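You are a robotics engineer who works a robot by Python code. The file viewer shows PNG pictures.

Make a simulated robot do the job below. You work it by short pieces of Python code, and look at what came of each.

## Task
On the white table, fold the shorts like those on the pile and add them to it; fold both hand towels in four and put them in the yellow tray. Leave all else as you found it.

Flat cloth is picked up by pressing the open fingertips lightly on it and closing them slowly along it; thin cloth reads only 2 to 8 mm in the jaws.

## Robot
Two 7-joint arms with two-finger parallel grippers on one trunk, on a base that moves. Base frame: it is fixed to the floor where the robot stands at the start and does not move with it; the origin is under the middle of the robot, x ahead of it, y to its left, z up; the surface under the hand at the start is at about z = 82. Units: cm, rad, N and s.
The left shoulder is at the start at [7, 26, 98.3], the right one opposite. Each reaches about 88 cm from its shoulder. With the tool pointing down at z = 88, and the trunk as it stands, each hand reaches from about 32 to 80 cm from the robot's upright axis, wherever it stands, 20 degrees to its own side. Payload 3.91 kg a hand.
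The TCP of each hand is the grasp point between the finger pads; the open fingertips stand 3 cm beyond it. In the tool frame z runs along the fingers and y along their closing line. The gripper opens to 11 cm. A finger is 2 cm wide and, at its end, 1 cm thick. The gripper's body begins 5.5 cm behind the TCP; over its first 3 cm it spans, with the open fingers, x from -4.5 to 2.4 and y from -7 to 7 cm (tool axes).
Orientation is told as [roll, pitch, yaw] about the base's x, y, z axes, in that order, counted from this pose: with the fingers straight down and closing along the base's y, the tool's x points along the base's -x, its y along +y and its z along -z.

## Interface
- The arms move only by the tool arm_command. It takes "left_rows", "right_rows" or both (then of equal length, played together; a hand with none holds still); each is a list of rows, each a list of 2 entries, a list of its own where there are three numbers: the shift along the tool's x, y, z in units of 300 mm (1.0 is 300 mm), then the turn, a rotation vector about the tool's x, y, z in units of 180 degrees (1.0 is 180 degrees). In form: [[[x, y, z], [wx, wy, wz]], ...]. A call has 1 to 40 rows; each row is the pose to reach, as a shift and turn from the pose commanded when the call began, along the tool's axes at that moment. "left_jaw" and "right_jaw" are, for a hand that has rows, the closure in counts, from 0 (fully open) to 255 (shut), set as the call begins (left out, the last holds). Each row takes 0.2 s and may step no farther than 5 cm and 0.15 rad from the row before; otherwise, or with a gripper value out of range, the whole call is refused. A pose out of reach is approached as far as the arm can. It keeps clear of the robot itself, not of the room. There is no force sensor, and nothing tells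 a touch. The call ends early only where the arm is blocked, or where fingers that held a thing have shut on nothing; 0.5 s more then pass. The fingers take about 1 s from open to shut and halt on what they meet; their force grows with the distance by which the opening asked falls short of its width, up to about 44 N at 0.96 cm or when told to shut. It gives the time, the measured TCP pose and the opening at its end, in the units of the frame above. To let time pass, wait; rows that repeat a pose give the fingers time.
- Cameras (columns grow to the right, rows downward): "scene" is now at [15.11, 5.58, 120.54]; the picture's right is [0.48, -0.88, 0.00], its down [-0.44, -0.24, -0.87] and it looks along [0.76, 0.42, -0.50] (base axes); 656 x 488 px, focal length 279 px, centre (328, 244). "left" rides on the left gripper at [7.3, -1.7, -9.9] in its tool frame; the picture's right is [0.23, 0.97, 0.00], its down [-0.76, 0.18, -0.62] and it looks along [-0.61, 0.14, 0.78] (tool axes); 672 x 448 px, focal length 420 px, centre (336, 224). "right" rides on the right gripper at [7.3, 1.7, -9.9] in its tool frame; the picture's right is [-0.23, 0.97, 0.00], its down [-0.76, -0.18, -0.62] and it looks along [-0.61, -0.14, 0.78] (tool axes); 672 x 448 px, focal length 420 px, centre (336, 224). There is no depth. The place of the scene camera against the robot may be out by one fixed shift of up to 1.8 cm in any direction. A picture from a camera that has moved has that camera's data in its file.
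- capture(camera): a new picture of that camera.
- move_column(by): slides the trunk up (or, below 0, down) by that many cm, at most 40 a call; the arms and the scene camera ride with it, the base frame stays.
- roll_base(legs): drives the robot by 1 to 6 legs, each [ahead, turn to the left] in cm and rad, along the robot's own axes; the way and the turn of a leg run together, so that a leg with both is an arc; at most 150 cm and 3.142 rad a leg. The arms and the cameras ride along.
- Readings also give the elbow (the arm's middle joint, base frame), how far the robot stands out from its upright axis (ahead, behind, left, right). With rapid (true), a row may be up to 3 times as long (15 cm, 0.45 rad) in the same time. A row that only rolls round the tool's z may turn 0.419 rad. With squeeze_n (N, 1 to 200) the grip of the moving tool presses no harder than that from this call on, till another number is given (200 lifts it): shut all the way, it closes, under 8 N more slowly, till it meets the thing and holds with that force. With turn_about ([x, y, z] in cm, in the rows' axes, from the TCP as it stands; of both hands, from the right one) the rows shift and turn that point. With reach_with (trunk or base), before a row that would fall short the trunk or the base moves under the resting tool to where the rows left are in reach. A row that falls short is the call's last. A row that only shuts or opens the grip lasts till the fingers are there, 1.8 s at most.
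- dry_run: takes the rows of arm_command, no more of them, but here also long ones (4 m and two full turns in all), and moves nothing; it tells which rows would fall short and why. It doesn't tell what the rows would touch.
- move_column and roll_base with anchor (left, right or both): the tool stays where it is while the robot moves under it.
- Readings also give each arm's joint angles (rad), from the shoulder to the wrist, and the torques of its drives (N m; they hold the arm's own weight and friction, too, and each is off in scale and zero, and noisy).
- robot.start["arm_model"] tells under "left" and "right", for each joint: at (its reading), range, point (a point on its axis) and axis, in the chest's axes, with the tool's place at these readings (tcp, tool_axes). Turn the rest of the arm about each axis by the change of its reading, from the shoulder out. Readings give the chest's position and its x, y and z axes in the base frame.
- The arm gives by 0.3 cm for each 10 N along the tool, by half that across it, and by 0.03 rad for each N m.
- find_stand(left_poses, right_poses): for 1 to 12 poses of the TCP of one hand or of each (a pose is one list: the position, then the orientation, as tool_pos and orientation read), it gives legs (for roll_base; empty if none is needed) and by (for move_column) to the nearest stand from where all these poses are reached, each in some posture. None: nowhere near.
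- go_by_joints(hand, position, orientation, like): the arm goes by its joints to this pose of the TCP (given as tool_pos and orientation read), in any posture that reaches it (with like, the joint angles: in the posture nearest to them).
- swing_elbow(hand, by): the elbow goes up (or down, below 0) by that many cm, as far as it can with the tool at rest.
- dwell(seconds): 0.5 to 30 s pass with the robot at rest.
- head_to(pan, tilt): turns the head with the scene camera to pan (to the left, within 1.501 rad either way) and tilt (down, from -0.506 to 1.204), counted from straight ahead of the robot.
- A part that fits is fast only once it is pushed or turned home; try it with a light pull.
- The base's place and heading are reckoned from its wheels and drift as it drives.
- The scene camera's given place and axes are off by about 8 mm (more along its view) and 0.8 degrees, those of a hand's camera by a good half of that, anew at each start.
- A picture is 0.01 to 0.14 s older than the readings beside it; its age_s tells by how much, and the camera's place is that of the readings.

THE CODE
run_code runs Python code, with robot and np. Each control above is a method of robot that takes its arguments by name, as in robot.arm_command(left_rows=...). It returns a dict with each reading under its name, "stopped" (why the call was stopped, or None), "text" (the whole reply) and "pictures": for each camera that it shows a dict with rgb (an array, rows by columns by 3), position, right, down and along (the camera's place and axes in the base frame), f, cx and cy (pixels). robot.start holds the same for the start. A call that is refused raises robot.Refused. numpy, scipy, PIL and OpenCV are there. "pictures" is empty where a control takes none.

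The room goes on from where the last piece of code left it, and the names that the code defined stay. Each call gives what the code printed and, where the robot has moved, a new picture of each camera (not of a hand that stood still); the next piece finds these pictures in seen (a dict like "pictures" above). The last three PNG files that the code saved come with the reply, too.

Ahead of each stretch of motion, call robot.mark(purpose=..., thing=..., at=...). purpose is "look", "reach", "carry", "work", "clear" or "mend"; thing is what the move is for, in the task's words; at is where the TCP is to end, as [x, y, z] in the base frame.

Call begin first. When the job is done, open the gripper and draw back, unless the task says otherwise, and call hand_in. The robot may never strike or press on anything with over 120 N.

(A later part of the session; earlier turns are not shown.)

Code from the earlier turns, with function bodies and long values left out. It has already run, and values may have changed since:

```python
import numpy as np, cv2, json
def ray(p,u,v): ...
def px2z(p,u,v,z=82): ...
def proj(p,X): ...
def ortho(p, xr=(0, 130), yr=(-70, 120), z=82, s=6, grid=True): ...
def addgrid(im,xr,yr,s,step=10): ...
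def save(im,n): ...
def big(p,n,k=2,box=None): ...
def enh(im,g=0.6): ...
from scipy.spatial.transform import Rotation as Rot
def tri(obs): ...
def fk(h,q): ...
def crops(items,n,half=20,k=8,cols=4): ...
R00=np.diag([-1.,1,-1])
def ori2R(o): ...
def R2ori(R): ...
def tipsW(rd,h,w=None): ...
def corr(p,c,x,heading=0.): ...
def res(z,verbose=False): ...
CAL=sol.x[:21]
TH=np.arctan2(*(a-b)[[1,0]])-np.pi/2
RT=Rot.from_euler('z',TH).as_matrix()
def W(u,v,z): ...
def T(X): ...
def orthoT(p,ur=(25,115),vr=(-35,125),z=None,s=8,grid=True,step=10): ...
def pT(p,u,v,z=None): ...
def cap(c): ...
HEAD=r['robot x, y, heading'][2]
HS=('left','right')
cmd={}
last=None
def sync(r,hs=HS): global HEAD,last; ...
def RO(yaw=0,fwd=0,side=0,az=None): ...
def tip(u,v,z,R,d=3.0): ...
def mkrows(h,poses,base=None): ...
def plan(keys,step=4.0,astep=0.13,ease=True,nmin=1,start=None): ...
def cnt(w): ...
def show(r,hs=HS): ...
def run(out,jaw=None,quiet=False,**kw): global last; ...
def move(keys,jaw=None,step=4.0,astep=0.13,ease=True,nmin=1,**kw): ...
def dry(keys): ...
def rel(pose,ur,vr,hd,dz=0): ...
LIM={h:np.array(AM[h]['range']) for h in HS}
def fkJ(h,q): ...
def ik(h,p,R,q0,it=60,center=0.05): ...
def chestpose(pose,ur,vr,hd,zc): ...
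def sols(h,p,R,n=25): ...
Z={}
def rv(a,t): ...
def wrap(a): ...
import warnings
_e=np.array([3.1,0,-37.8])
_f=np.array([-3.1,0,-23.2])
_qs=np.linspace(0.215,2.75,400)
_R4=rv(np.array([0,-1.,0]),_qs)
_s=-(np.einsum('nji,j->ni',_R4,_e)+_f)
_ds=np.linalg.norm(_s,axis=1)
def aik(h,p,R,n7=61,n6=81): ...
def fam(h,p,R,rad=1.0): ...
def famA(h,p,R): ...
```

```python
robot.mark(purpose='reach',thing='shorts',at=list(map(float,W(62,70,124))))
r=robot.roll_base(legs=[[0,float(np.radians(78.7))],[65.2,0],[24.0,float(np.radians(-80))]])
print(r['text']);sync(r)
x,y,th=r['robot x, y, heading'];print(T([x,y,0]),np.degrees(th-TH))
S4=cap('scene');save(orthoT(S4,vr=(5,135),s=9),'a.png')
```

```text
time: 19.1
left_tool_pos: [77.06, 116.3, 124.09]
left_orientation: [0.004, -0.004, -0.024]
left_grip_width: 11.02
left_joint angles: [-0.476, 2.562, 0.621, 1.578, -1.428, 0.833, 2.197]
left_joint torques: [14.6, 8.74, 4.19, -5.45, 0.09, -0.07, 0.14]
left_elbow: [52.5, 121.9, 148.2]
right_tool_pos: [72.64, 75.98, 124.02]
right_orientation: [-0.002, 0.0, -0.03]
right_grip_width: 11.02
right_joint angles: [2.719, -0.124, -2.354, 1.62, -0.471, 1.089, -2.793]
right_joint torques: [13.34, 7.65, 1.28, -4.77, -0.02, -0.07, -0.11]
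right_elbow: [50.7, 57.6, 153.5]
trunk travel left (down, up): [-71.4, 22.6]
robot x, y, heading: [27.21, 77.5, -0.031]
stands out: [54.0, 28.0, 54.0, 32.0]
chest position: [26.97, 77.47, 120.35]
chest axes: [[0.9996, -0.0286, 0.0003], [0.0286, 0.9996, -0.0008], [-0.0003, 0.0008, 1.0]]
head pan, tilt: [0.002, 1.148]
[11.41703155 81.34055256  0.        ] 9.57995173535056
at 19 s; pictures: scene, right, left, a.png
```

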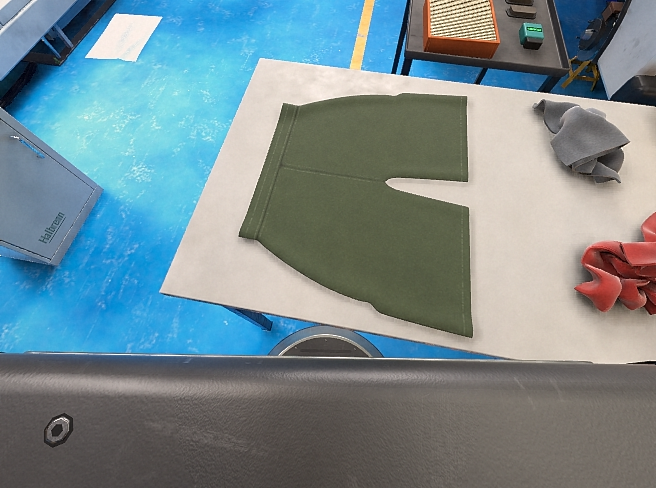

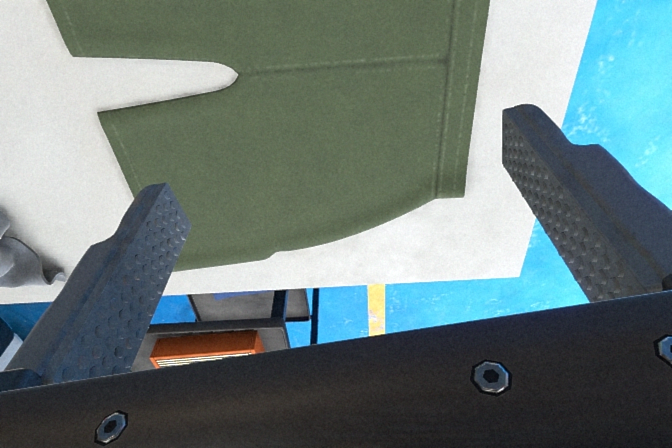

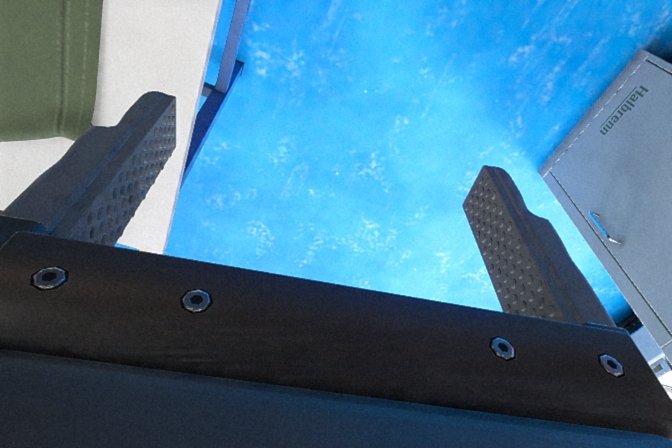

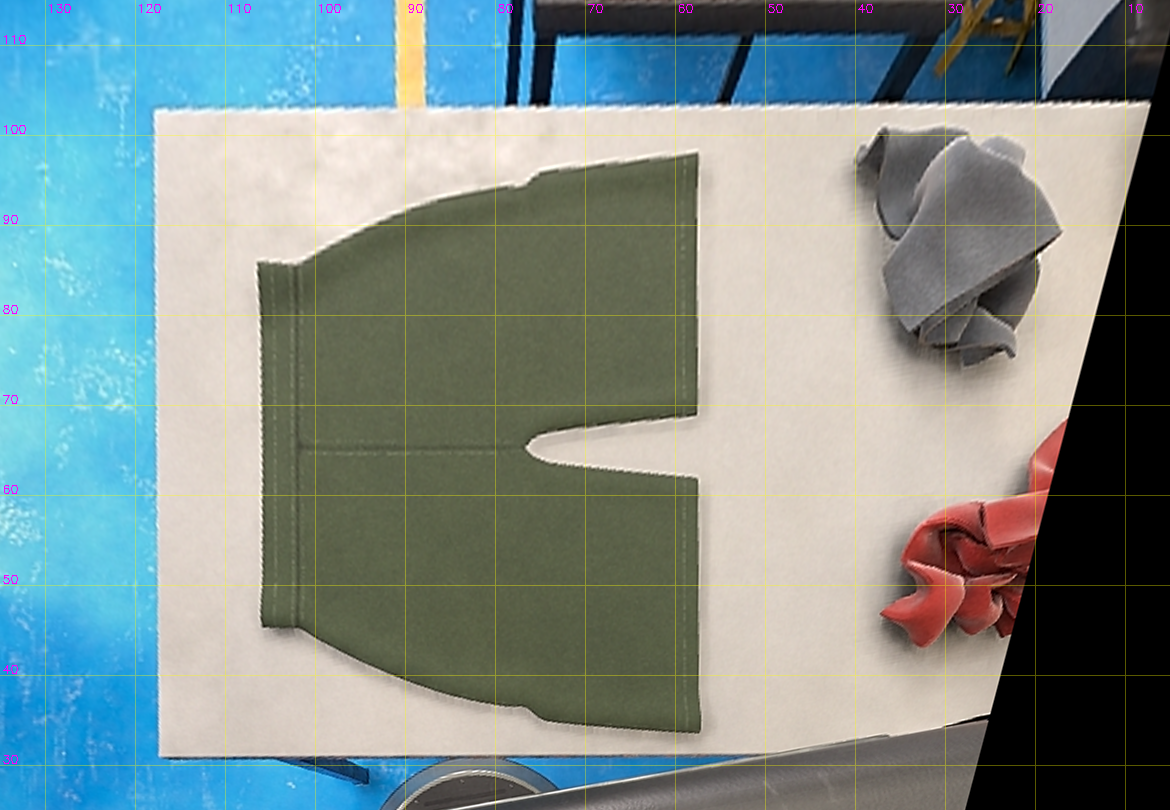

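```python
def hc(n): return corr(seen[n],n,CAL,HEAD)
R2=hc('right');L2=hc('left')
save(np.hstack([orthoT(S4,(28,106),(50,120),z=82.4,s=9,step=5),orthoT(R2,(28,106),(50,120),z=82.4,s=9,step=5)]),'a.png')
for n,o in dict(wF=[(S4,283,102.5),(R2,464.5,197)],hFI=[(S4,468.5,181.5),(R2,97,112)],hNI=[(S4,469.5,207),(R2,73,56)],cr=[(S4,385.5,182),(R2,239,73.5)],tab=[(S4,260.5,58.5),(R2,519,277)]).items():
    X,e=tri(o);print(n,T(X).round(2),e)
def chest_now(pose):
    c=np.array(last['chest position']);A=np.array(last['chest axes']);return A@(pose[0]-c),A@pose[1]
for h,pose in(('left',tip(83,102.5,90,RO(0,22))),('left',tip(83,102.5,82,RO(0,20))),('right',tip(95,61.5,90,RO(0,22))),('right',tip(95,61.5,82,RO(0,20)))):
    print(h);fam(h,*chest_now(pose))
```

```text
wF [ 84.51 105.92  83.26] [array([0.2, 0. ]), array([ 0.4, -0.1])]
hFI [69.28 57.39 81.65] [array([-0.1,  0. ]), array([-0.2,  0.1])]
hNI [62.38 57.19 81.36] [array([-0.4,  0.1]), array([-0.7,  0.4])]
cr [65.6  76.58 81.47] [array([-0.2,  0. ]), array([-0.3,  0.1])]
tab [104.17 118.44  80.85] [array([-0.2, -0.1]), array([-0.4, -0. ])]
left
   [ 1.65  0.03 -1.96  0.87 -1.03  0.05  2.31] 0.44 [45. 24.  2.] 0.1
   [ 1.1  -0.08 -0.21  0.8  -1.15 -1.42  1.2 ] 0.32 [ 42.  22. -14.] 0.1
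   [ 0.91 -0.18 -0.17  1.09 -0.12 -1.63  0.2 ] 0.22 [ 38.  19. -20.] 0.0
   [ 0.98 -0.28 -0.26  0.93  0.9  -1.56 -0.69] 0.13 [ 39.  15. -18.] 0.1
left
   [ 1.21 -0.01 -0.8   0.53 -1.08 -0.85  1.41] 0.39 [ 43.  23. -11.] 0.2
   [ 1.46 -0.04 -1.86  0.6  -1.01 -0.01  2.1 ] 0.36 [44. 21. -5.] 0.1
   [ 0.89 -0.14 -0.21  0.89 -0.31 -1.44  0.4 ] 0.26 [ 38.  20. -21.] 0.0
   [ 0.93 -0.31 -0.1   0.78  0.71 -1.34 -0.6 ] 0.09 [ 38.  14. -19.] 0.0
right
   [ 1.14  0.21 -0.09  0.66 -0.78 -1.35  0.85] 0.61 [ 42. -34. -13.] 0.2
   [ 1.04  0.06  0.01  0.83  0.31 -1.49 -0.2 ] 0.46 [ 41. -28. -16.] 0.0
   [ 1.61  0.23 -2.12  0.5  -0.98  0.28  2.2 ] 0.44 [ 44. -32.  -0.] 0.1
   [ 1.59 -0.04  1.99  0.46  1.01  0.25 -1.97] 0.36 [ 45. -27.  -1.] 0.1
right
   [ 1.04  0.13 -0.03  0.59 -0.21 -1.28  0.3 ] 0.53 [ 41. -31. -16.] 0.1
   [ 1.46  0.11 -2.56  0.3  -0.66  0.61  2.5 ] 0.0 [ 44. -28.  -7.] 0.2
   [ 1.48  0.06  2.56  0.38  0.6   0.6  -2.4 ] 0.0 [ 44. -30.  -6.] 0.1
at 19 s; pictures: a.png
```

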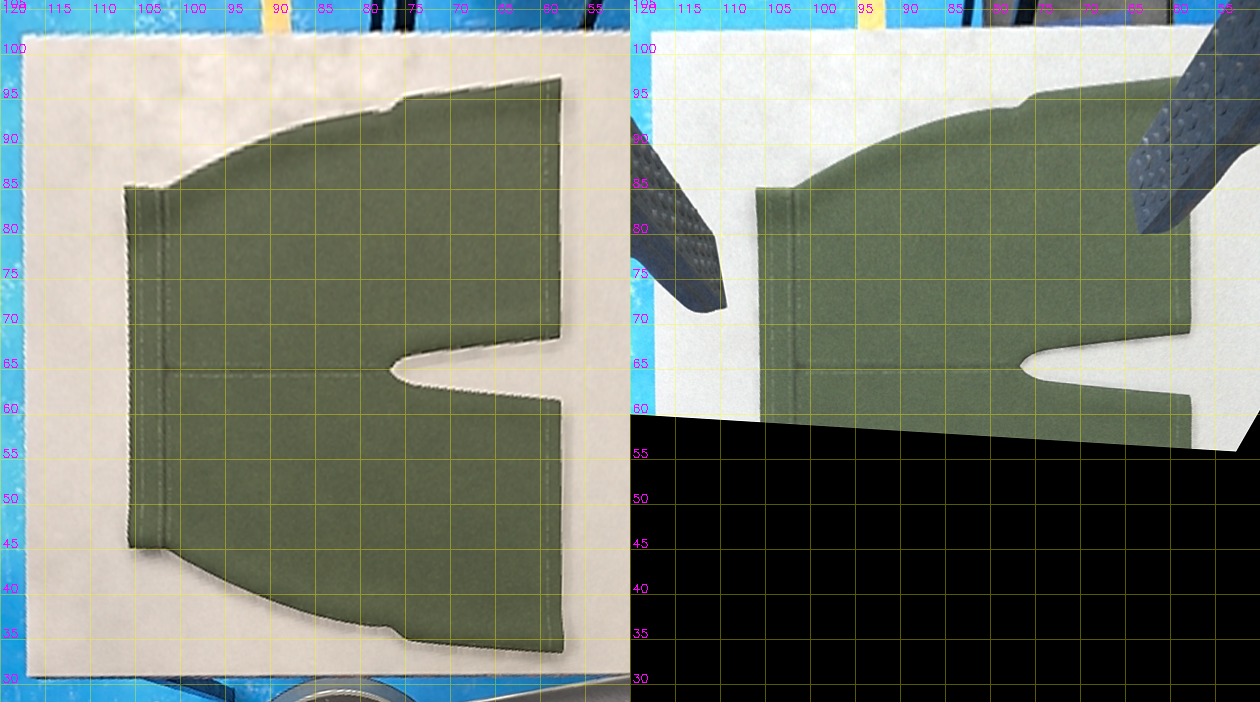

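```python
def fl(a): return [float(x) for x in a]
def mark(purpose,thing,pose): robot.mark(purpose=purpose,thing=thing,at=fl(np.round(pose[0],1)))
def gj(h,pose,like):
    r=robot.go_by_joints(hand=h,position=fl(pose[0]),orientation=fl(R2ori(pose[1])),like=fl(like))
    global last; last=r; cmd[h]=pose; show(r,[h]); return r
pR=tip(93.5,61.5,94,RO(0,27));pL=tip(81.5,102,94,RO(0,27))
mark('reach','shorts, far hem corner',pR)
r=gj('right',pR,[1.05,0.1,0,0.9,-0.2,-1.5,0.3])
mark('reach','shorts, far waist corner',pL)
r=gj('left',pL,[0.95,-0.1,-0.2,1.1,-0.4,-1.55,0.5])
print(r['text'])
```

```text
t=24.8 stop=None chest z=120.43
 right: tip [93.5  61.53 93.96] err [ 0.01  0.03 -0.03] rerr 0.3 w=11.02 q=[0.956, 0.103, 0.051, 1.122, -0.192, -1.613, 0.244] tq=[23.71, 2.51, -0.04, 9.23, 0.1, 0.3, -0.19]
t=30.9 stop=None chest z=120.4
 left: tip [ 81.54 101.99  94.02] err [ 0.04 -0.02  0.02] rerr 0.2 w=11.02 q=[0.881, -0.194, -0.075, 1.271, -0.539, -1.714, 0.532] tq=[22.16, -3.23, -0.52, 7.24, 0.3, 0.32, 0.15]
time: 30.9
left_tool_pos: [98.69, 84.2, 96.69]
left_orientation: [0.002, -0.471, -0.197]
left_grip_width: 11.02
left_joint angles: [0.881, -0.194, -0.075, 1.271, -0.539, -1.714, 0.532]
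left_joint torques: [22.16, -3.23, -0.52, 7.24, 0.3, 0.32, 0.15]
left_elbow: [65.1, 94.8, 99.2]
right_tool_pos: [102.47, 42.15, 96.66]
right_orientation: [-0.002, -0.469, -0.192]
right_grip_width: 11.02
right_joint angles: [0.956, 0.103, 0.051, 1.122, -0.192, -1.614, 0.244]
right_joint torques: [23.37, 1.69, -0.04, 9.34, 0.14, 0.37, -0.1]
right_elbow: [65.7, 46.2, 101.3]
trunk travel left (down, up): [-71.4, 22.6]
robot x, y, heading: [27.21, 77.5, -0.031]
stands out: [80.0, 28.0, 33.0, 40.0]
chest position: [27.03, 77.37, 120.4]
chest axes: [[0.9996, -0.0287, -0.0002], [0.0287, 0.9996, 0.0001], [0.0002, -0.0001, 1.0]]
head pan, tilt: [0.002, 1.148]
at 31 s; pictures: scene, right, left
```

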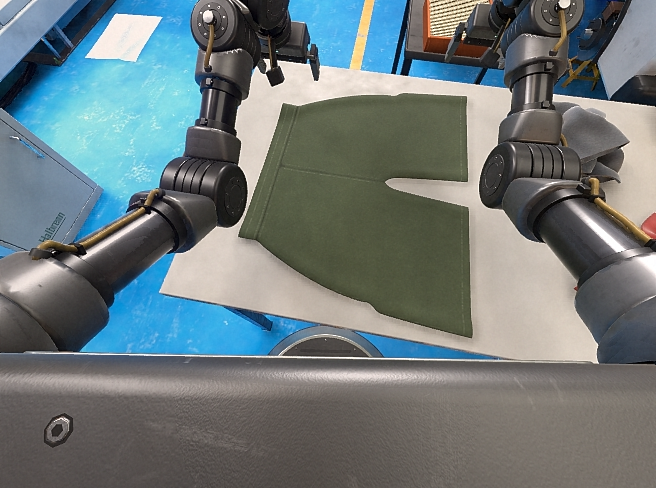

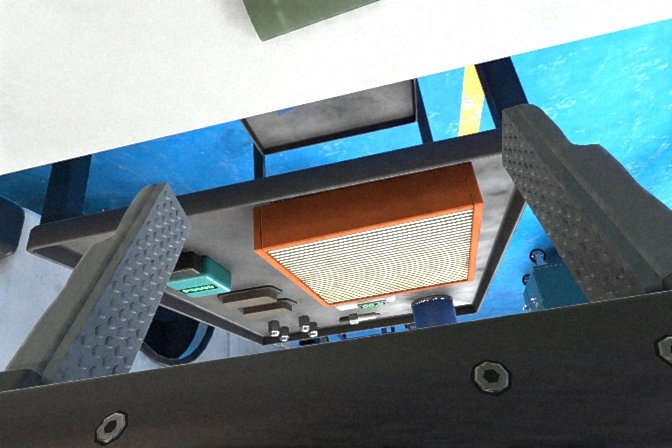

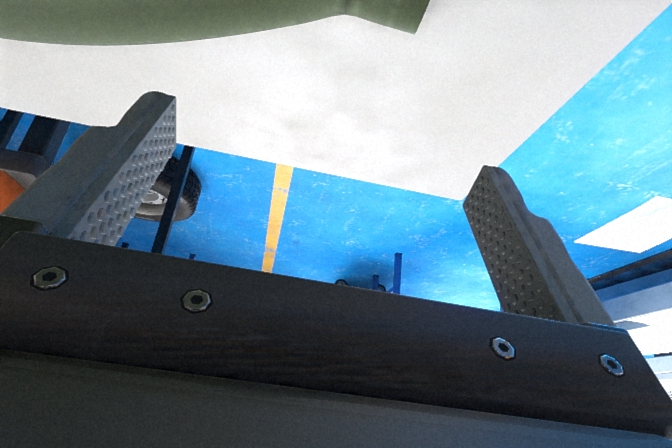

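```python
gR=(95.6,61.2);gL=(83.4,102.3)
dry({'right':[tip(*gR,85,RO(0,18)),tip(*gR,82,RO(0,18)),tip(88,63,88,RO(0,30)),tip(78,63,96,RO(0,45)),tip(66,63,100,RO(0,55))],
     'left':[tip(*gL,85,RO(0,15)),tip(*gL,82,RO(0,15)),tip(79,100,87,RO(0,30)),tip(73,100,92,RO(0,45)),tip(66,100,95,RO(0,55))]})
mark('reach','shorts, far leg',tip(*gR,82,RO(0,18)))
r=move({'right':[tip(*gR,85,RO(0,18))],'left':[tip(*gL,85,RO(0,15))]},jaw={'left':5,'right':5},step=2.5)
```

```text
right hand would fall short: row 5 (row 5: joint 4 at its end (1 is at the shoulder); short by 0.7 cm and 0.0 rad; the last pose is in reach with the trunk moved by 5.0 cm; with reach_with the robot looks for a place from which the rows are in reach)
t=32.4 stop=None chest z=120.42
 right: tip [95.63 61.16 85.  ] err [ 0.02 -0.03 -0.  ] rerr 0.4 w=5.07 q=[1.11, 0.119, -0.005, 0.539, -0.134, -1.333, 0.213] tq=[24.48, 2.05, 0.33, 9.39, 0.05, 0.16, -0.04]
 left: tip [ 83.38 102.3   84.96] err [-0.02 -0.01 -0.04] rerr 0.3 w=5.0 q=[1.002, -0.173, -0.152, 0.771, -0.349, -1.518, 0.415] tq=[24.33, -3.5, 0.15, 8.27, 0.09, 0.22, 0.08]
at 32 s; pictures: scene, right, left
```

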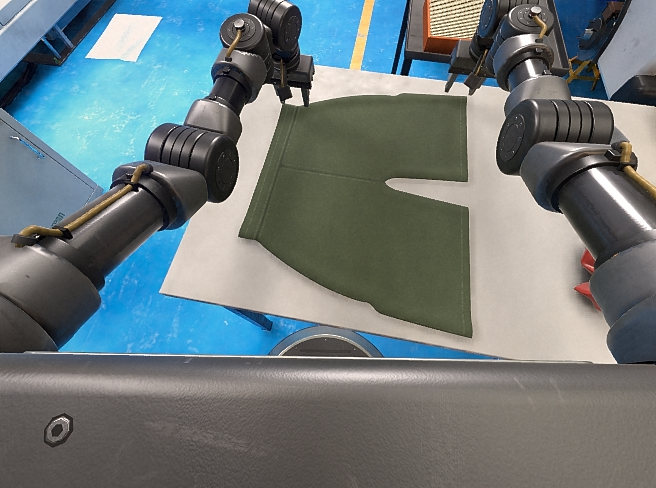

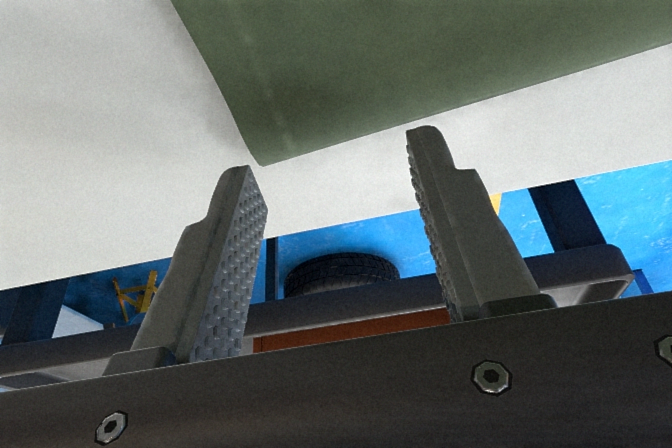

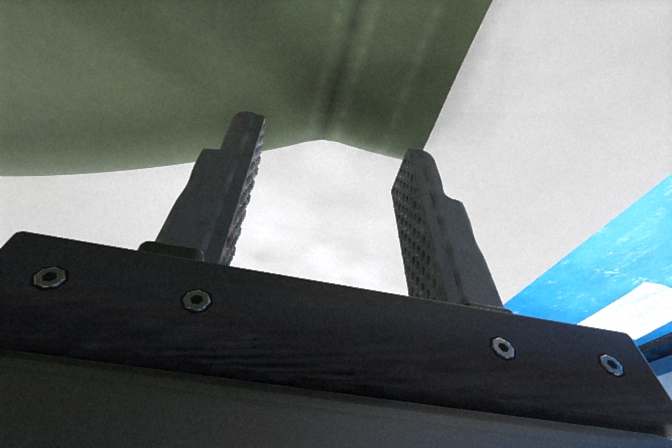

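```python
R4=hc('right');L4=hc('left')
R3=corr(r['pictures']['right'],'R',CAL) if False else None
print(r['pictures'].keys())
for z in(82,82.5,83,83.5):
    print(z,'hem',pT(R4,260,166,z).round(2),'waist',pT(L4,424,158,z).round(2), 'S hem',pT(S4,467,96.5,z).round(2),'S waist',pT(S4,283,102.5,z).round(2))
X,e=tri([(R4,260,166),(S4,467,96.5)]);print(T(X),e)
X,e=tri([(L4,424,158),(S4,283,102.5),(R2,464.5,197)]);print(T(X),e)
# far table edge from low hand cameras against the high ones
for z in(81,81.5,82,82.5):
    print(z,'R4',pT(R4,0,290,z).round(1),pT(R4,672,162,z).round(1),'R2',pT(R2,519,277,z).round(1),pT(R2,0,303,z).round(1),'S4',pT(S4,260.5,58.5,z).round(1),pT(S4,560,93.5,z).round(1))
```

```text
dict_keys([])
82 hem [97.69 57.76 82.  ] waist [ 85.24 106.74  82.  ] S hem [97.81 57.51 82.  ] S waist [ 85.96 106.53  82.  ]
82.5 hem [97.17 57.98 82.5 ] waist [ 84.8  106.52  82.5 ] S hem [97.12 57.75 82.5 ] S waist [ 85.39 106.31  82.5 ]
83 hem [96.65 58.19 83.  ] waist [ 84.35 106.31  83.  ] S hem [96.44 57.98 83.  ] S waist [ 84.81 106.09  83.  ]
83.5 hem [96.13 58.4  83.5 ] waist [ 83.91 106.09  83.5 ] S hem [95.75 58.22 83.5 ] S waist [ 84.23 105.87  83.5 ]
[97.47875811 57.73682768 82.21873592] [array([-2.5,  0.9]), array([-0.4,  0. ])]
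[ 84.16709521 105.92021397  83.4970722 ] [array([-6.4,  3.6]), array([-0.3,  0.2]), array([ 1. , -1.1])]
81 R4 [105.   37.1  81. ] [104.6  77.1  81. ] R2 [104.  118.4  81. ] [104.8  23.7  81. ] S4 [103.9 118.3  81. ] [105.4  31.2  81. ]
81.5 R4 [104.2  38.1  81.5] [103.8  76.6  81.5] R2 [103.5 118.1  81.5] [104.3  24.3  81.5] S4 [103.2 117.9  81.5] [104.7  31.6  81.5]
82 R4 [103.4  39.1  82. ] [103.1  76.1  82. ] R2 [103.  117.9  82. ] [103.7  24.9  82. ] S4 [102.5 117.6  82. ] [103.9  32.1  82. ]
82.5 R4 [102.7  40.   82.5] [102.4  75.5  82.5] R2 [102.4 117.6  82.5] [103.2  25.6  82.5] S4 [101.8 117.3  82.5] [103.2  32.6  82.5]
at 32 s; pictures: none, as the robot has not moved
```

```python
def force(h,r,r0):
    q=r[h+'_joint angles'];J=fkJ(h,q)[2][:3];d=np.array(r[h+'_joint torques'])-np.array(r0[h+'_joint torques'])
    w=np.array([.3,.3,.5,1,3,3,3]); F=-np.linalg.lstsq(J.T/100*w[:,None],d*w,rcond=None)[0]; return F.round(1)
r0=last
gR=(95.6,61.3);gL=(82.9,102.3)
r=move({'right':[tip(*gR,82.4,RO(0,18))],'left':[tip(*gL,82.4,RO(0,15))]},step=0.8)
for h in HS: print(h,force(h,r,r0))
```

```text
t=33.9 stop=None chest z=120.44
 right: tip [95.64 61.3  82.6 ] err [0.02 0.02 0.2 ] rerr 0.5 w=5.07 q=[1.126, 0.115, -0.021, 0.428, -0.113, -1.234, 0.201] tq=[22.35, 0.93, -0.13, 8.49, 0.2, 0.01, -0.02]
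 left: tip [ 82.94 102.29  82.52] err [ 0.04 -0.02  0.12] rerr 0.2 w=5.03 q=[0.97, -0.162, -0.178, 0.757, -0.339, -1.468, 0.415] tq=[21.23, -3.42, -0.06, 7.24, 0.07, -0.08, 0.17]
left [ 0.9 -0.3  2.9]
right [-0.1  0.6  2.7]
at 34 s; pictures: scene, right, left
```

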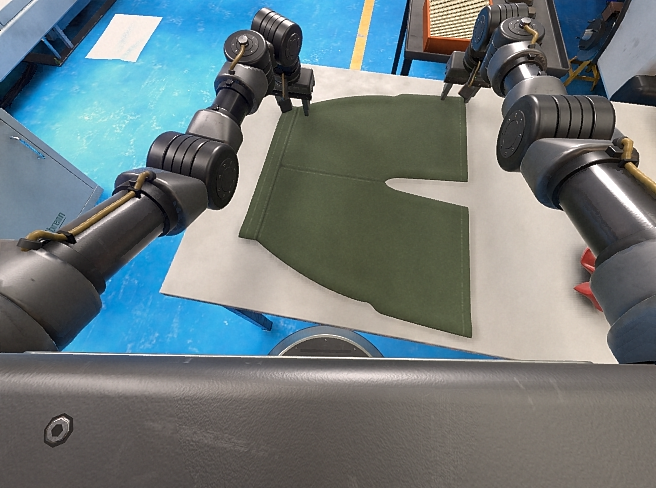

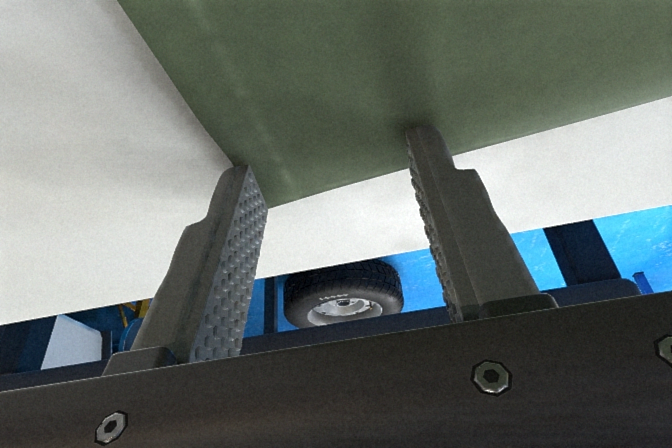

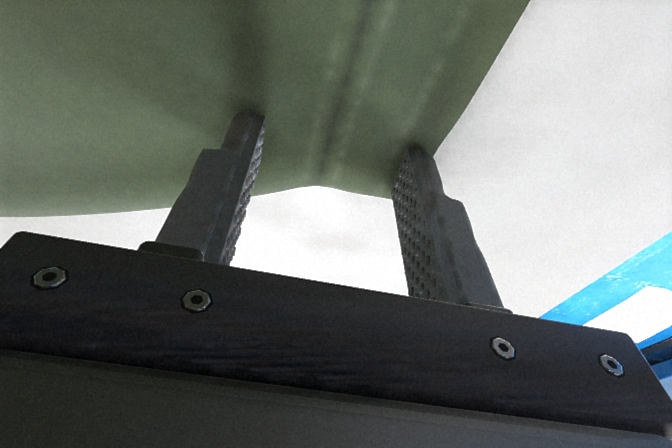

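```python
mark('work','shorts, pinch the far leg',tip(95.6,63.3,82.35,RO(0,18)))
r=move({'right':[tip(95.6,63.3,82.35,RO(0,18))],'left':[tip(82.9,100.3,82.3,RO(0,15))]},jaw={'left':0,'right':0},step=0.5,squeeze_n=6)
```

```text
t=37.1 stop=None chest z=120.43
 right: tip [95.58 63.36 82.59] err [-0.02  0.05  0.24] rerr 0.3 w=1.16 q=[1.157, 0.086, -0.033, 0.363, -0.094, -1.206, 0.208] tq=[22.44, 2.12, 0.08, 7.38, 0.08, 0.02, -0.15]
 left: tip [ 82.81 100.35  82.53] err [-0.1   0.03  0.22] rerr 0.4 w=1.22 q=[0.969, -0.188, -0.208, 0.754, -0.318, -1.464, 0.433] tq=[20.95, -2.48, -0.08, 7.15, 0.07, -0.11, 0.19]
at 37 s; pictures: scene, right, left
```

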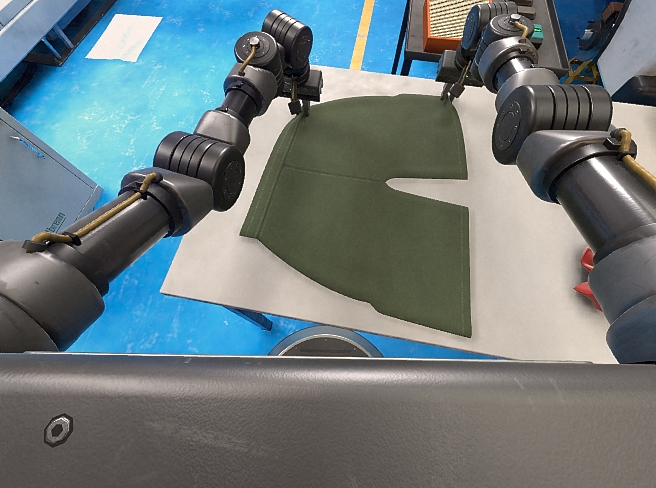

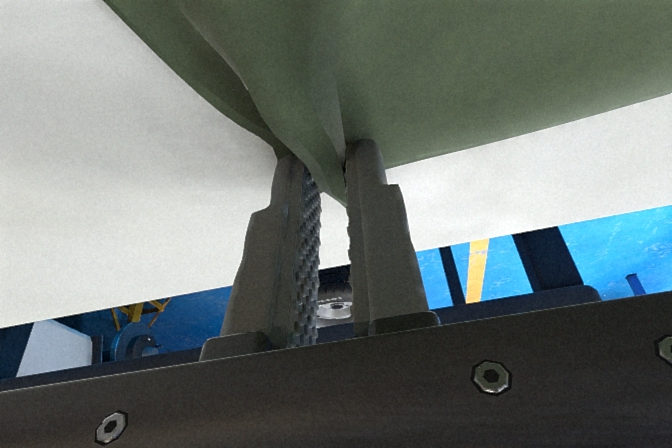

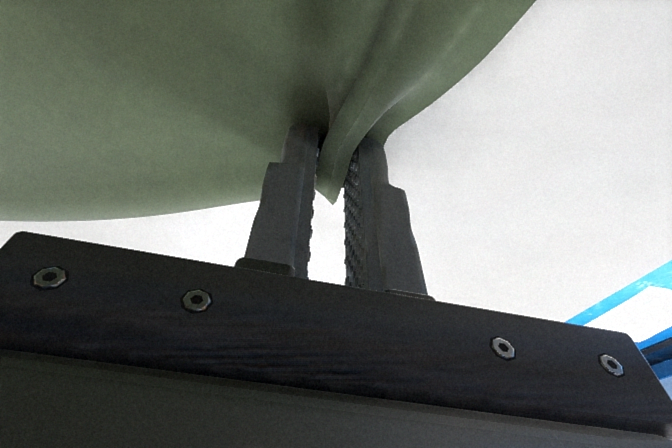

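```python
UC=65.2
def foldkey(phi,tl,k):
    c,s=np.cos(np.radians(phi)),np.sin(np.radians(phi))
    return {'right':tip(UC+30.4*c*k,63.3,82.6+30.4*s*k,RO(0,tl)),'left':tip(UC+17.7*c*k,100.3,82.6+17.7*s*k,RO(0,tl))}
def seq(ks): return {h:[k[h] for k in ks] for h in ks[0]}
mark('work','shorts, fold leg on leg',foldkey(180,30,1)['right'])
r=run({h:[cmd[h]]*2 for h in HS},jaw={'left':0,'right':0},squeeze_n=25)
r=move(seq([foldkey(8,20,0.95),foldkey(22,25,0.86),foldkey(42,32,0.8)]),step=2.5)
```

```text
t=38.0 stop=None chest z=120.42
 left: tip [ 82.86 100.34  82.52] err [-0.04  0.03  0.22] rerr 0.3 w=1.09 q=[0.976, -0.188, -0.206, 0.742, -0.316, -1.463, 0.431] tq=[21.1, -3.84, 0.44, 7.42, 0.0, 0.15, 0.12]
 right: tip [95.57 63.38 82.58] err [-0.02  0.09  0.24] rerr 0.3 w=0.34 q=[1.164, 0.084, -0.042, 0.349, -0.091, -1.203, 0.206] tq=[23.14, 0.73, -0.23, 8.52, 0.13, -0.09, -0.11]
t=41.2 stop=None chest z=120.31
 right: tip [83.28 63.23 98.84] err [ 0.01 -0.08 -0.04] rerr 0.2 w=0.37 q=[1.587, 0.644, -1.424, 1.583, -1.454, -0.48, 2.613] tq=[21.14, 0.82, 8.47, 2.16, 0.58, -0.63, -0.13]
 left: tip [ 75.7  100.33  92.  ] err [-0.02  0.03 -0.07] rerr 0.2 w=1.09 q=[0.656, -0.192, -0.159, 1.621, -0.464, -1.759, 0.489] tq=[18.78, -5.03, -0.17, 7.52, 0.26, 0.42, 0.06]
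at 42 s; pictures: scene, right, left
```

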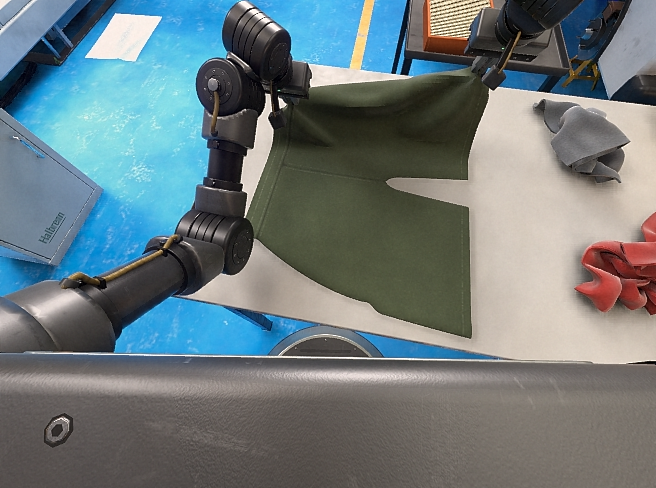

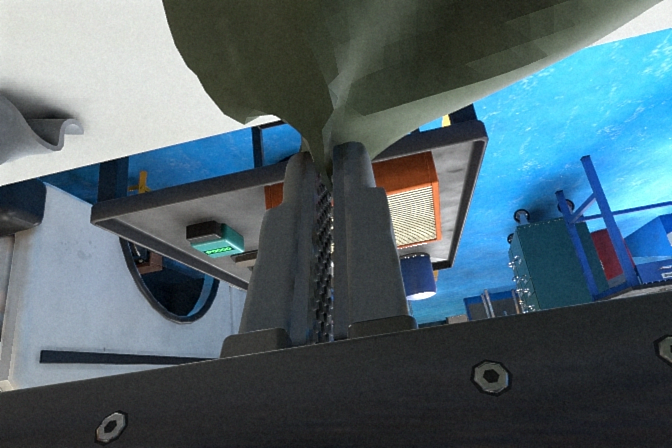

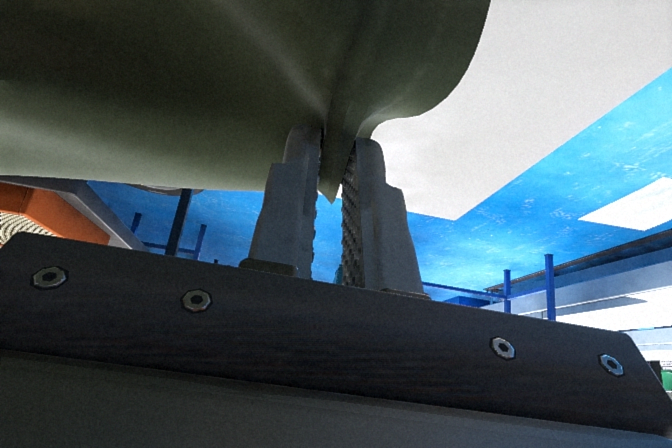

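```python
r=robot.move_column(by=20,anchor='both');last=r;show(r);print(r['left_elbow'],r['right_elbow'])
ks=[foldkey(65,33,0.8),foldkey(90,34,0.82),foldkey(120,35,0.86),foldkey(150,35,0.93),foldkey(168,35,0.98),foldkey(176,35,1.0)]
dry(seq(ks))
for k in ks[-3:]:
    for h in HS: print(h);fam(h,*chest_now(k[h]))
```

```text
t=45.5 stop=None chest z=140.17
 left: tip [ 75.76 100.28  91.99] err [ 0.03 -0.02 -0.09] rerr 0.2 w=1.09 q=[0.545, 0.035, -0.534, 1.279, -0.281, -1.196, 0.651] tq=[17.59, -3.06, 2.19, 8.63, 0.43, 0.24, 0.14]
 right: tip [83.31 63.29 98.76] err [ 0.04 -0.02 -0.12] rerr 0.2 w=0.37 q=[1.243, 0.625, -1.546, 1.421, -0.951, -0.658, 2.325] tq=[21.38, 2.97, 7.51, 3.36, 0.7, -0.57, -0.09]
[56.6, 102.3, 109.1] [63.5, 30.7, 129.8]
right hand would fall short: row 3, 4, 5, 6 (row 3: joint 4 at its end (1 is at the shoulder); short by 5.0 cm and 0.0 rad; another posture of the arm reaches the last pose; with reach_with the robot looks for a place from which the rows are in reach)
left
   [ 0.31  0.46 -1.36  2.06  0.99 -1.35  0.24] 0.46 [ 18.  40. -33.] 0.1
   [ 0.74  0.52 -1.49  2.06 -0.99 -1.35  2.36] 0.46 [ 30.  42. -25.] 0.1
   [ 0.5   0.59 -1.41  2.08 -0.   -1.39  1.3 ] 0.43 [ 23.  45. -29.] 0.0
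   [-0.19 -0.13 -0.51  2.06  0.98 -1.15 -0.8 ] 0.28 [  3.  20. -37.] 0.1
   [ 1.38  0.06 -2.45  2.06 -0.98 -1.15 -2.88] 0.11 [ 44.  26. -10.] 0.1
right
   none
left
   [ 0.13  0.45 -1.23  1.98  0.82 -1.19  0.3 ] 0.54 [ 13.  40. -35.] 0.0
   [ 0.77  0.55 -1.99  2.    0.39 -1.32  1.4 ] 0.52 [ 29.  43. -25.] 0.0
   [ 1.09  0.37 -2.24  1.99 -0.45 -1.31  2.5 ] 0.33 [ 38.  37. -19.] 0.1
   [-0.38 -0.36 -0.14  1.99  0.41 -0.98 -0.7 ] 0.04 [ -3.  12. -34.] 0.0
   [ 1.27  0.04 -2.54  1.98 -0.81 -1.23 -3.  ] 0.0 [ 42.  26. -14.] 0.0
right
   none
left
   [ 0.18  0.49 -1.34  1.91  0.74 -1.14  0.5 ] 0.6 [ 14.  41. -34.] 0.0
   [ 0.85  0.49 -2.17  1.93  0.36 -1.29  1.6 ] 0.4 [ 32.  42. -24.] 0.0
   [-0.36 -0.12 -0.33  1.93  0.42 -0.95 -0.4 ] 0.28 [ -3.  20. -36.] 0.1
   [ 1.16  0.22 -2.46  1.93 -0.4  -1.28  2.7 ] 0.11 [ 40.  33. -17.] 0.0
right
   [-0.65  0.32 -0.83  2.15  1.1  -0.67 -0.1 ] 0.36 [-14. -36. -30.] 0.0
   [ 0.8   0.34 -2.55  2.17 -0.28 -1.89  2.9 ] 0.02 [ 31. -37. -27.] 0.0
at 46 s; pictures: scene
```

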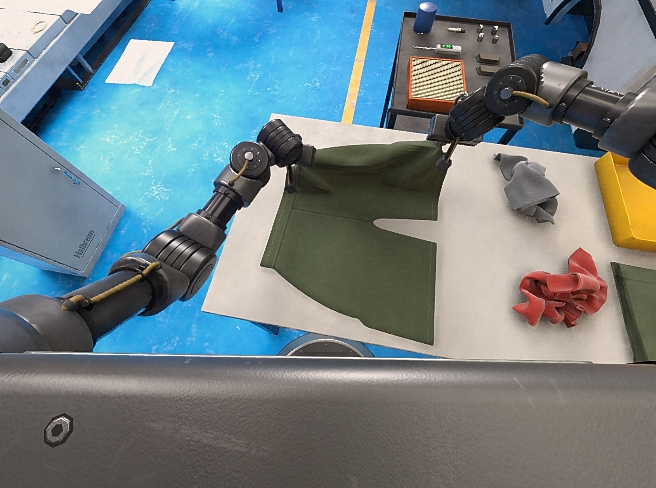

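```python
x,y,th=last['robot x, y, heading']
def back(pose,d): return (pose[0]+d*np.array([np.cos(th),np.sin(th),0]),pose[1])
k1=[foldkey(62,33,0.8),foldkey(88,34,0.82)]
k2=[foldkey(120,35,0.86),foldkey(150,35,0.93),foldkey(168,35,0.98),foldkey(176,35,1.0)]
for d in(18,24):
    dry({h:[k[h] for k in k1]+[back(k[h],d) for k in [k1[-1]]+k2] for h in HS})
```

```text
every row is in reach
every row is in reach
at 46 s; pictures: scene
```

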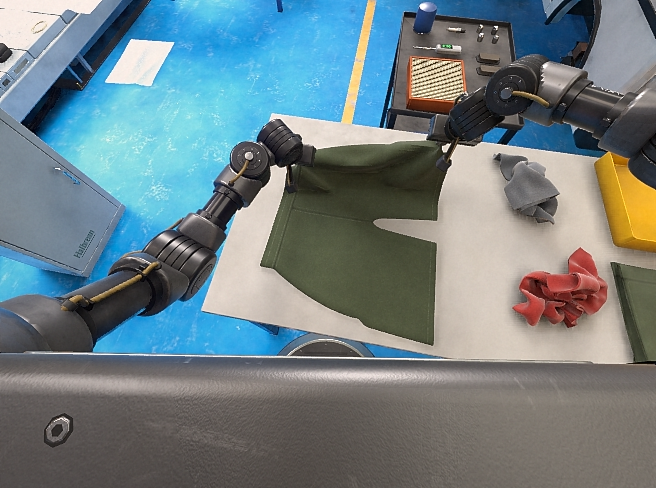

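```python
mark('work','shorts, fold leg on leg',foldkey(180,30,1)['right'])
r=move(seq(k1),step=3)
r=robot.roll_base(legs=[[-18,0]],anchor='both');last=r;HEAD=r['robot x, y, heading'][2];show(r);print(r['robot x, y, heading'])
S5=cap('scene');save(orthoT(S5,(25,106),(45,120),s=9,step=5),'a.png')
```

```text
t=50.5 stop=None chest z=140.35
 right: tip [ 66.05  63.34 107.46] err [-0.01  0.04 -0.05] rerr 0.2 w=0.37 q=[0.194, -0.059, 0.098, 2.274, -0.365, -1.887, 0.379] tq=[11.14, 0.29, -0.81, 7.72, 0.08, 0.4, -0.09]
 left: tip [ 65.73 100.3   97.05] err [ 0.02  0.01 -0.06] rerr 0.3 w=1.09 q=[0.302, 0.096, -0.473, 1.81, -0.34, -1.461, 0.682] tq=[12.77, -2.72, 1.74, 8.06, 0.35, 0.36, 0.07]
t=55.2 stop=None chest z=140.34
 left: tip [ 65.93 100.15  97.03] err [ 0.22 -0.15 -0.08] rerr 0.3 w=1.09 q=[0.735, -0.019, -0.412, 1.031, -0.297, -1.117, 0.546] tq=[21.5, -2.86, 1.67, 8.47, 0.45, 0.37, 0.15]
 right: tip [ 66.23  63.25 107.41] err [ 0.16 -0.05 -0.1 ] rerr 0.2 w=0.37 q=[0.585, 0.079, -0.051, 1.618, -0.351, -1.618, 0.543] tq=[19.31, 1.64, 1.08, 9.02, 0.36, 0.36, -0.13]
[9.46, 78.05, -0.028]
at 56 s; pictures: scene, right, left, a.png
```

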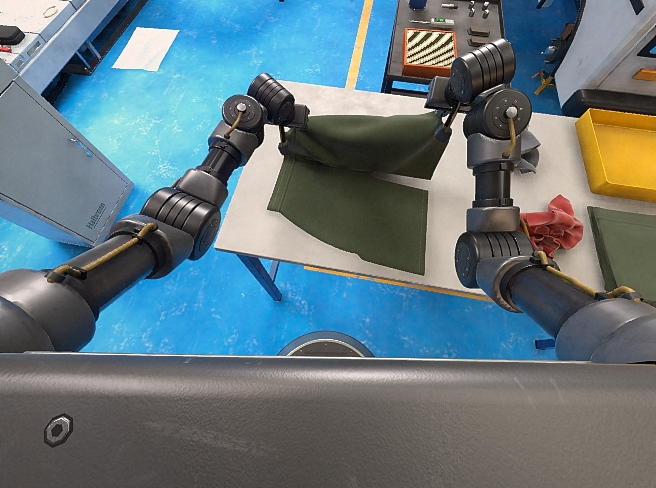

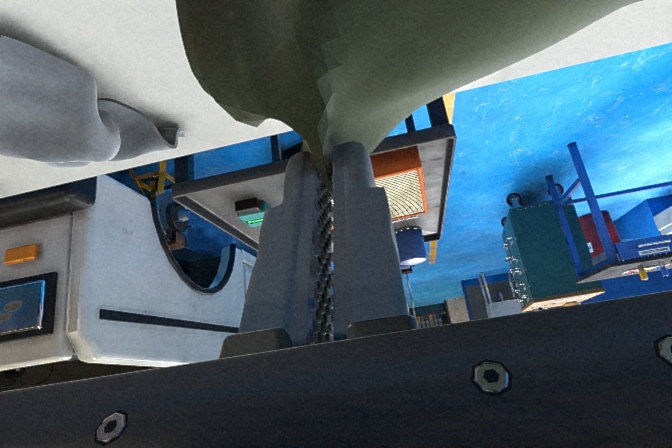

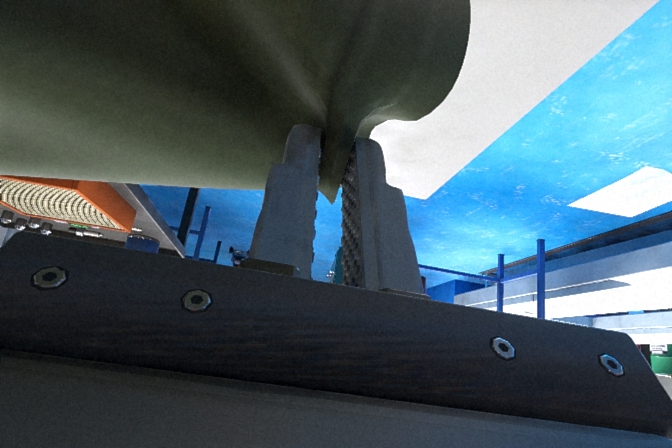

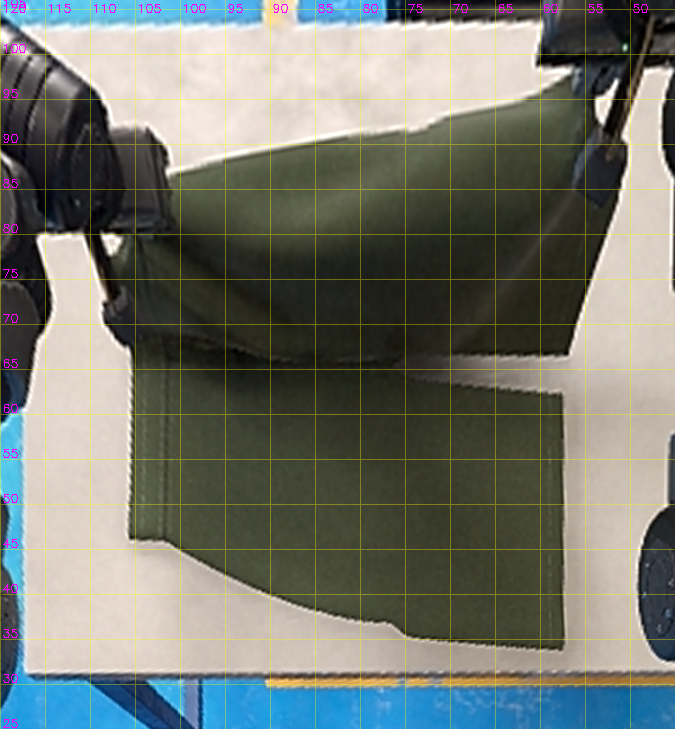

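```python
sync(last)
r=move(seq([foldkey(120,35,0.86),foldkey(150,35,0.93),foldkey(167,35,0.98)]),step=3)
S5=cap('scene');save(orthoT(S5,(25,85),(45,120),s=12,step=5,z=82.5),'a.png');big(S5,'b.png',4,(200,130,500,330))
```

```text
t=59.0 stop=None chest z=140.34
 right: tip [36.08 63.28 89.34] err [-0.09 -0.02  0.04] rerr 0.2 w=0.37 q=[0.457, 0.654, -1.216, 2.114, -1.044, -1.517, 2.468] tq=[10.09, 5.29, 3.65, 7.01, 0.22, -0.66, -0.1]
 left: tip [ 48.21 100.21  86.57] err [-0.09 -0.08  0.07] rerr 0.1 w=1.09 q=[0.271, 0.216, -0.621, 1.562, -0.117, -1.105, 0.62] tq=[13.54, 0.47, 2.8, 8.16, 0.85, 0.24, 0.15]
at 59 s; pictures: scene, right, left, a.png, b.png
```

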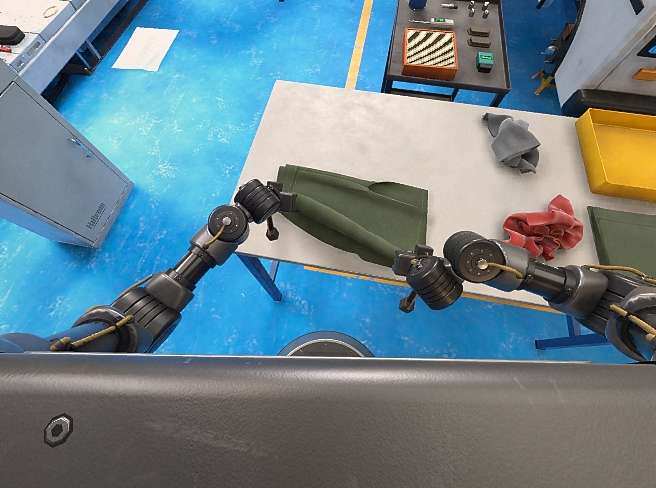

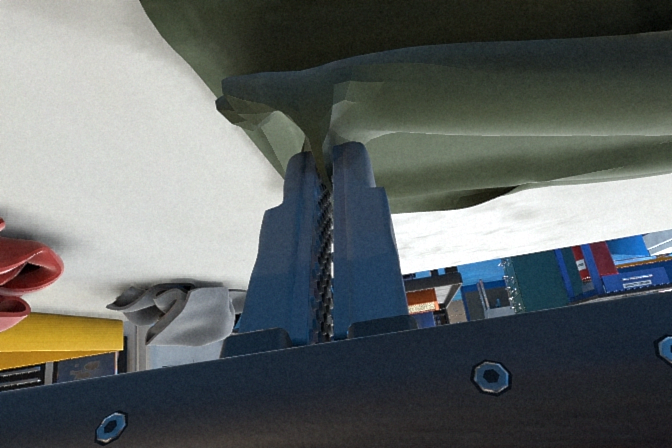

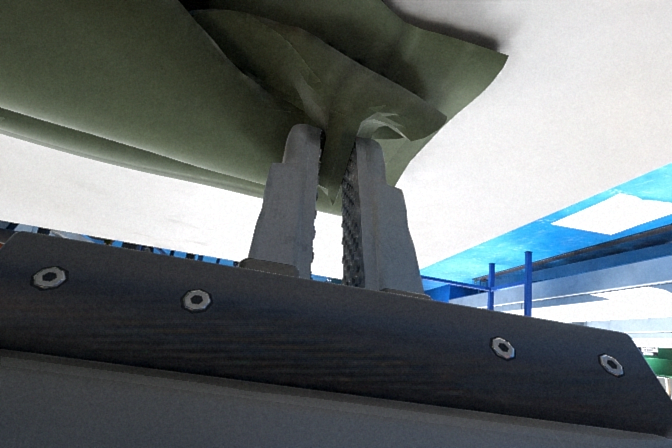

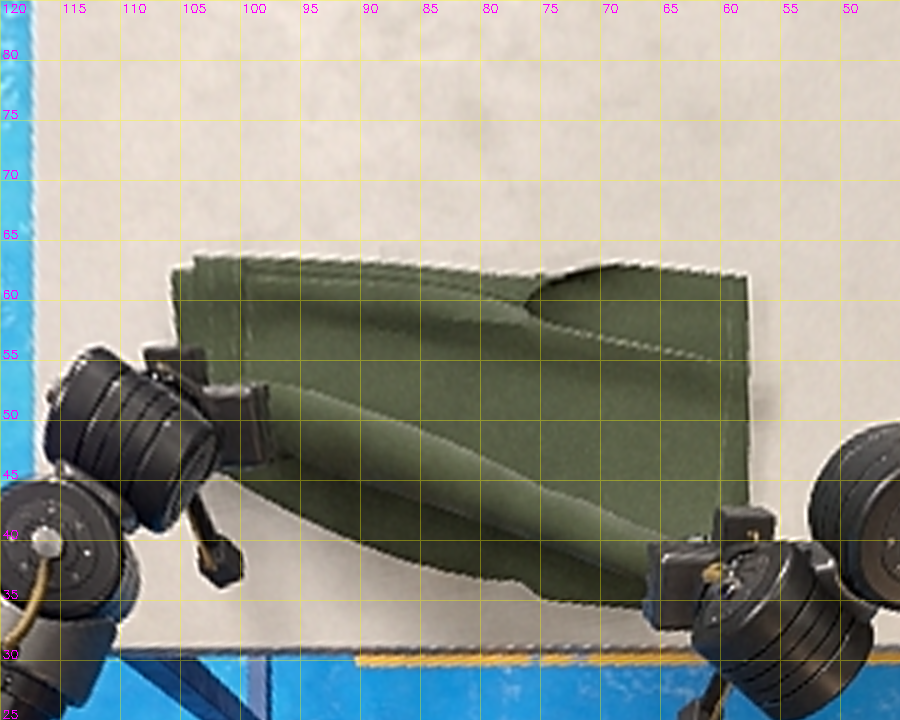

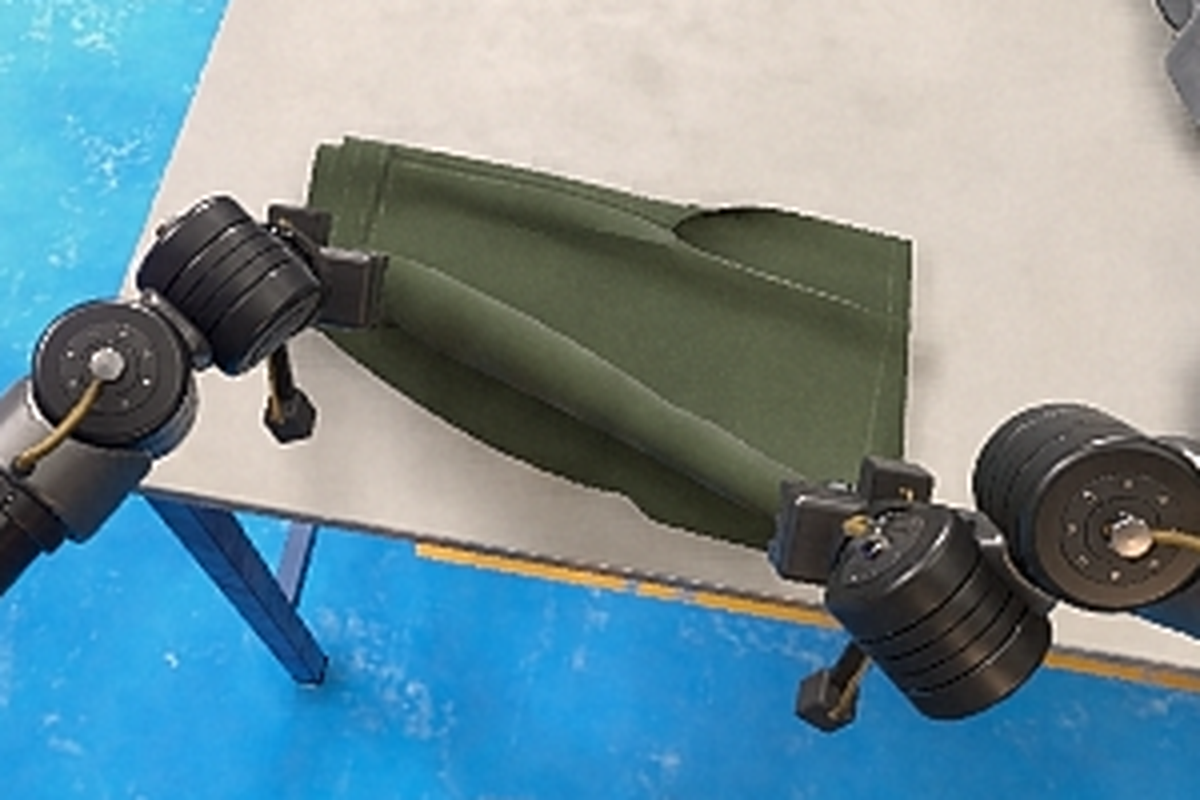

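```python
ks=[foldkey(145,45,0.9),foldkey(118,58,0.86),foldkey(92,65,0.85)]
dry(seq(ks))
k3=[foldkey(115,68,0.80),foldkey(140,68,0.76),foldkey(155,62,0.78)]
dry(seq(ks+k3))
for k in k3: print([T(k[h][0]+3*k[h][1][:,2]).round(1) for h in HS])
```

```text
every row is in reach
every row is in reach
[array([ 59.2, 100.3,  95.4]), array([ 54.9,  63.3, 104.6])]
[array([ 54.9, 100.3,  91.2]), array([47.5, 63.3, 97.5])]
[array([ 52.7, 100.3,  88.4]), array([43.7, 63.3, 92.6])]
at 59 s; pictures: scene
```

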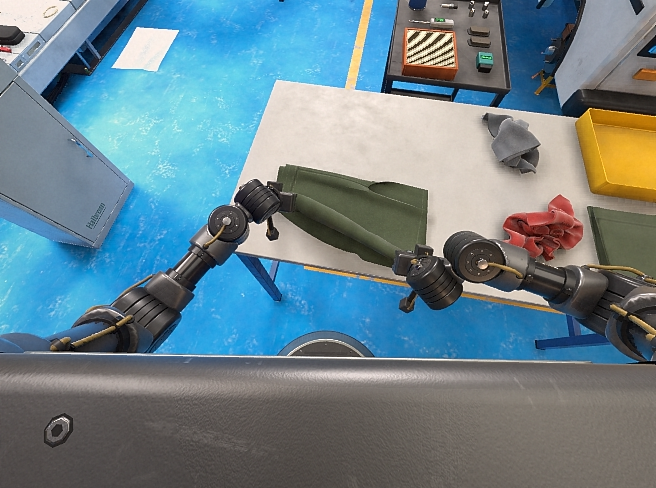

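```python
ks=[foldkey(145,45,0.88),foldkey(118,58,0.84),foldkey(88,68,0.83)]
mark('mend','shorts, re-lay the top leg',ks[-1]['right'])
r=move(seq(ks),step=3.5)
S5=cap('scene');save(orthoT(S5,(25,95),(45,120),s=12,step=5,z=82.5),'a.png');big(S5,'b.png',4,(200,100,500,300))
```

```text
t=62.4 stop=None chest z=140.31
 right: tip [ 66.04  63.33 107.9 ] err [-0.04  0.02  0.09] rerr 0.3 w=0.37 q=[1.674, 0.419, -2.491, 1.778, -0.34, -1.229, 2.761] tq=[20.4, 0.64, 5.51, 1.05, 0.43, -1.1, -0.08]
 left: tip [ 65.69 100.32  97.33] err [-0.02  0.02  0.05] rerr 0.1 w=1.05 q=[0.559, 0.157, -0.838, 1.196, 0.284, -0.522, 0.548] tq=[17.27, -0.74, 3.2, 8.29, 0.94, 0.63, 0.15]
at 63 s; pictures: scene, right, left, a.png, b.png
```

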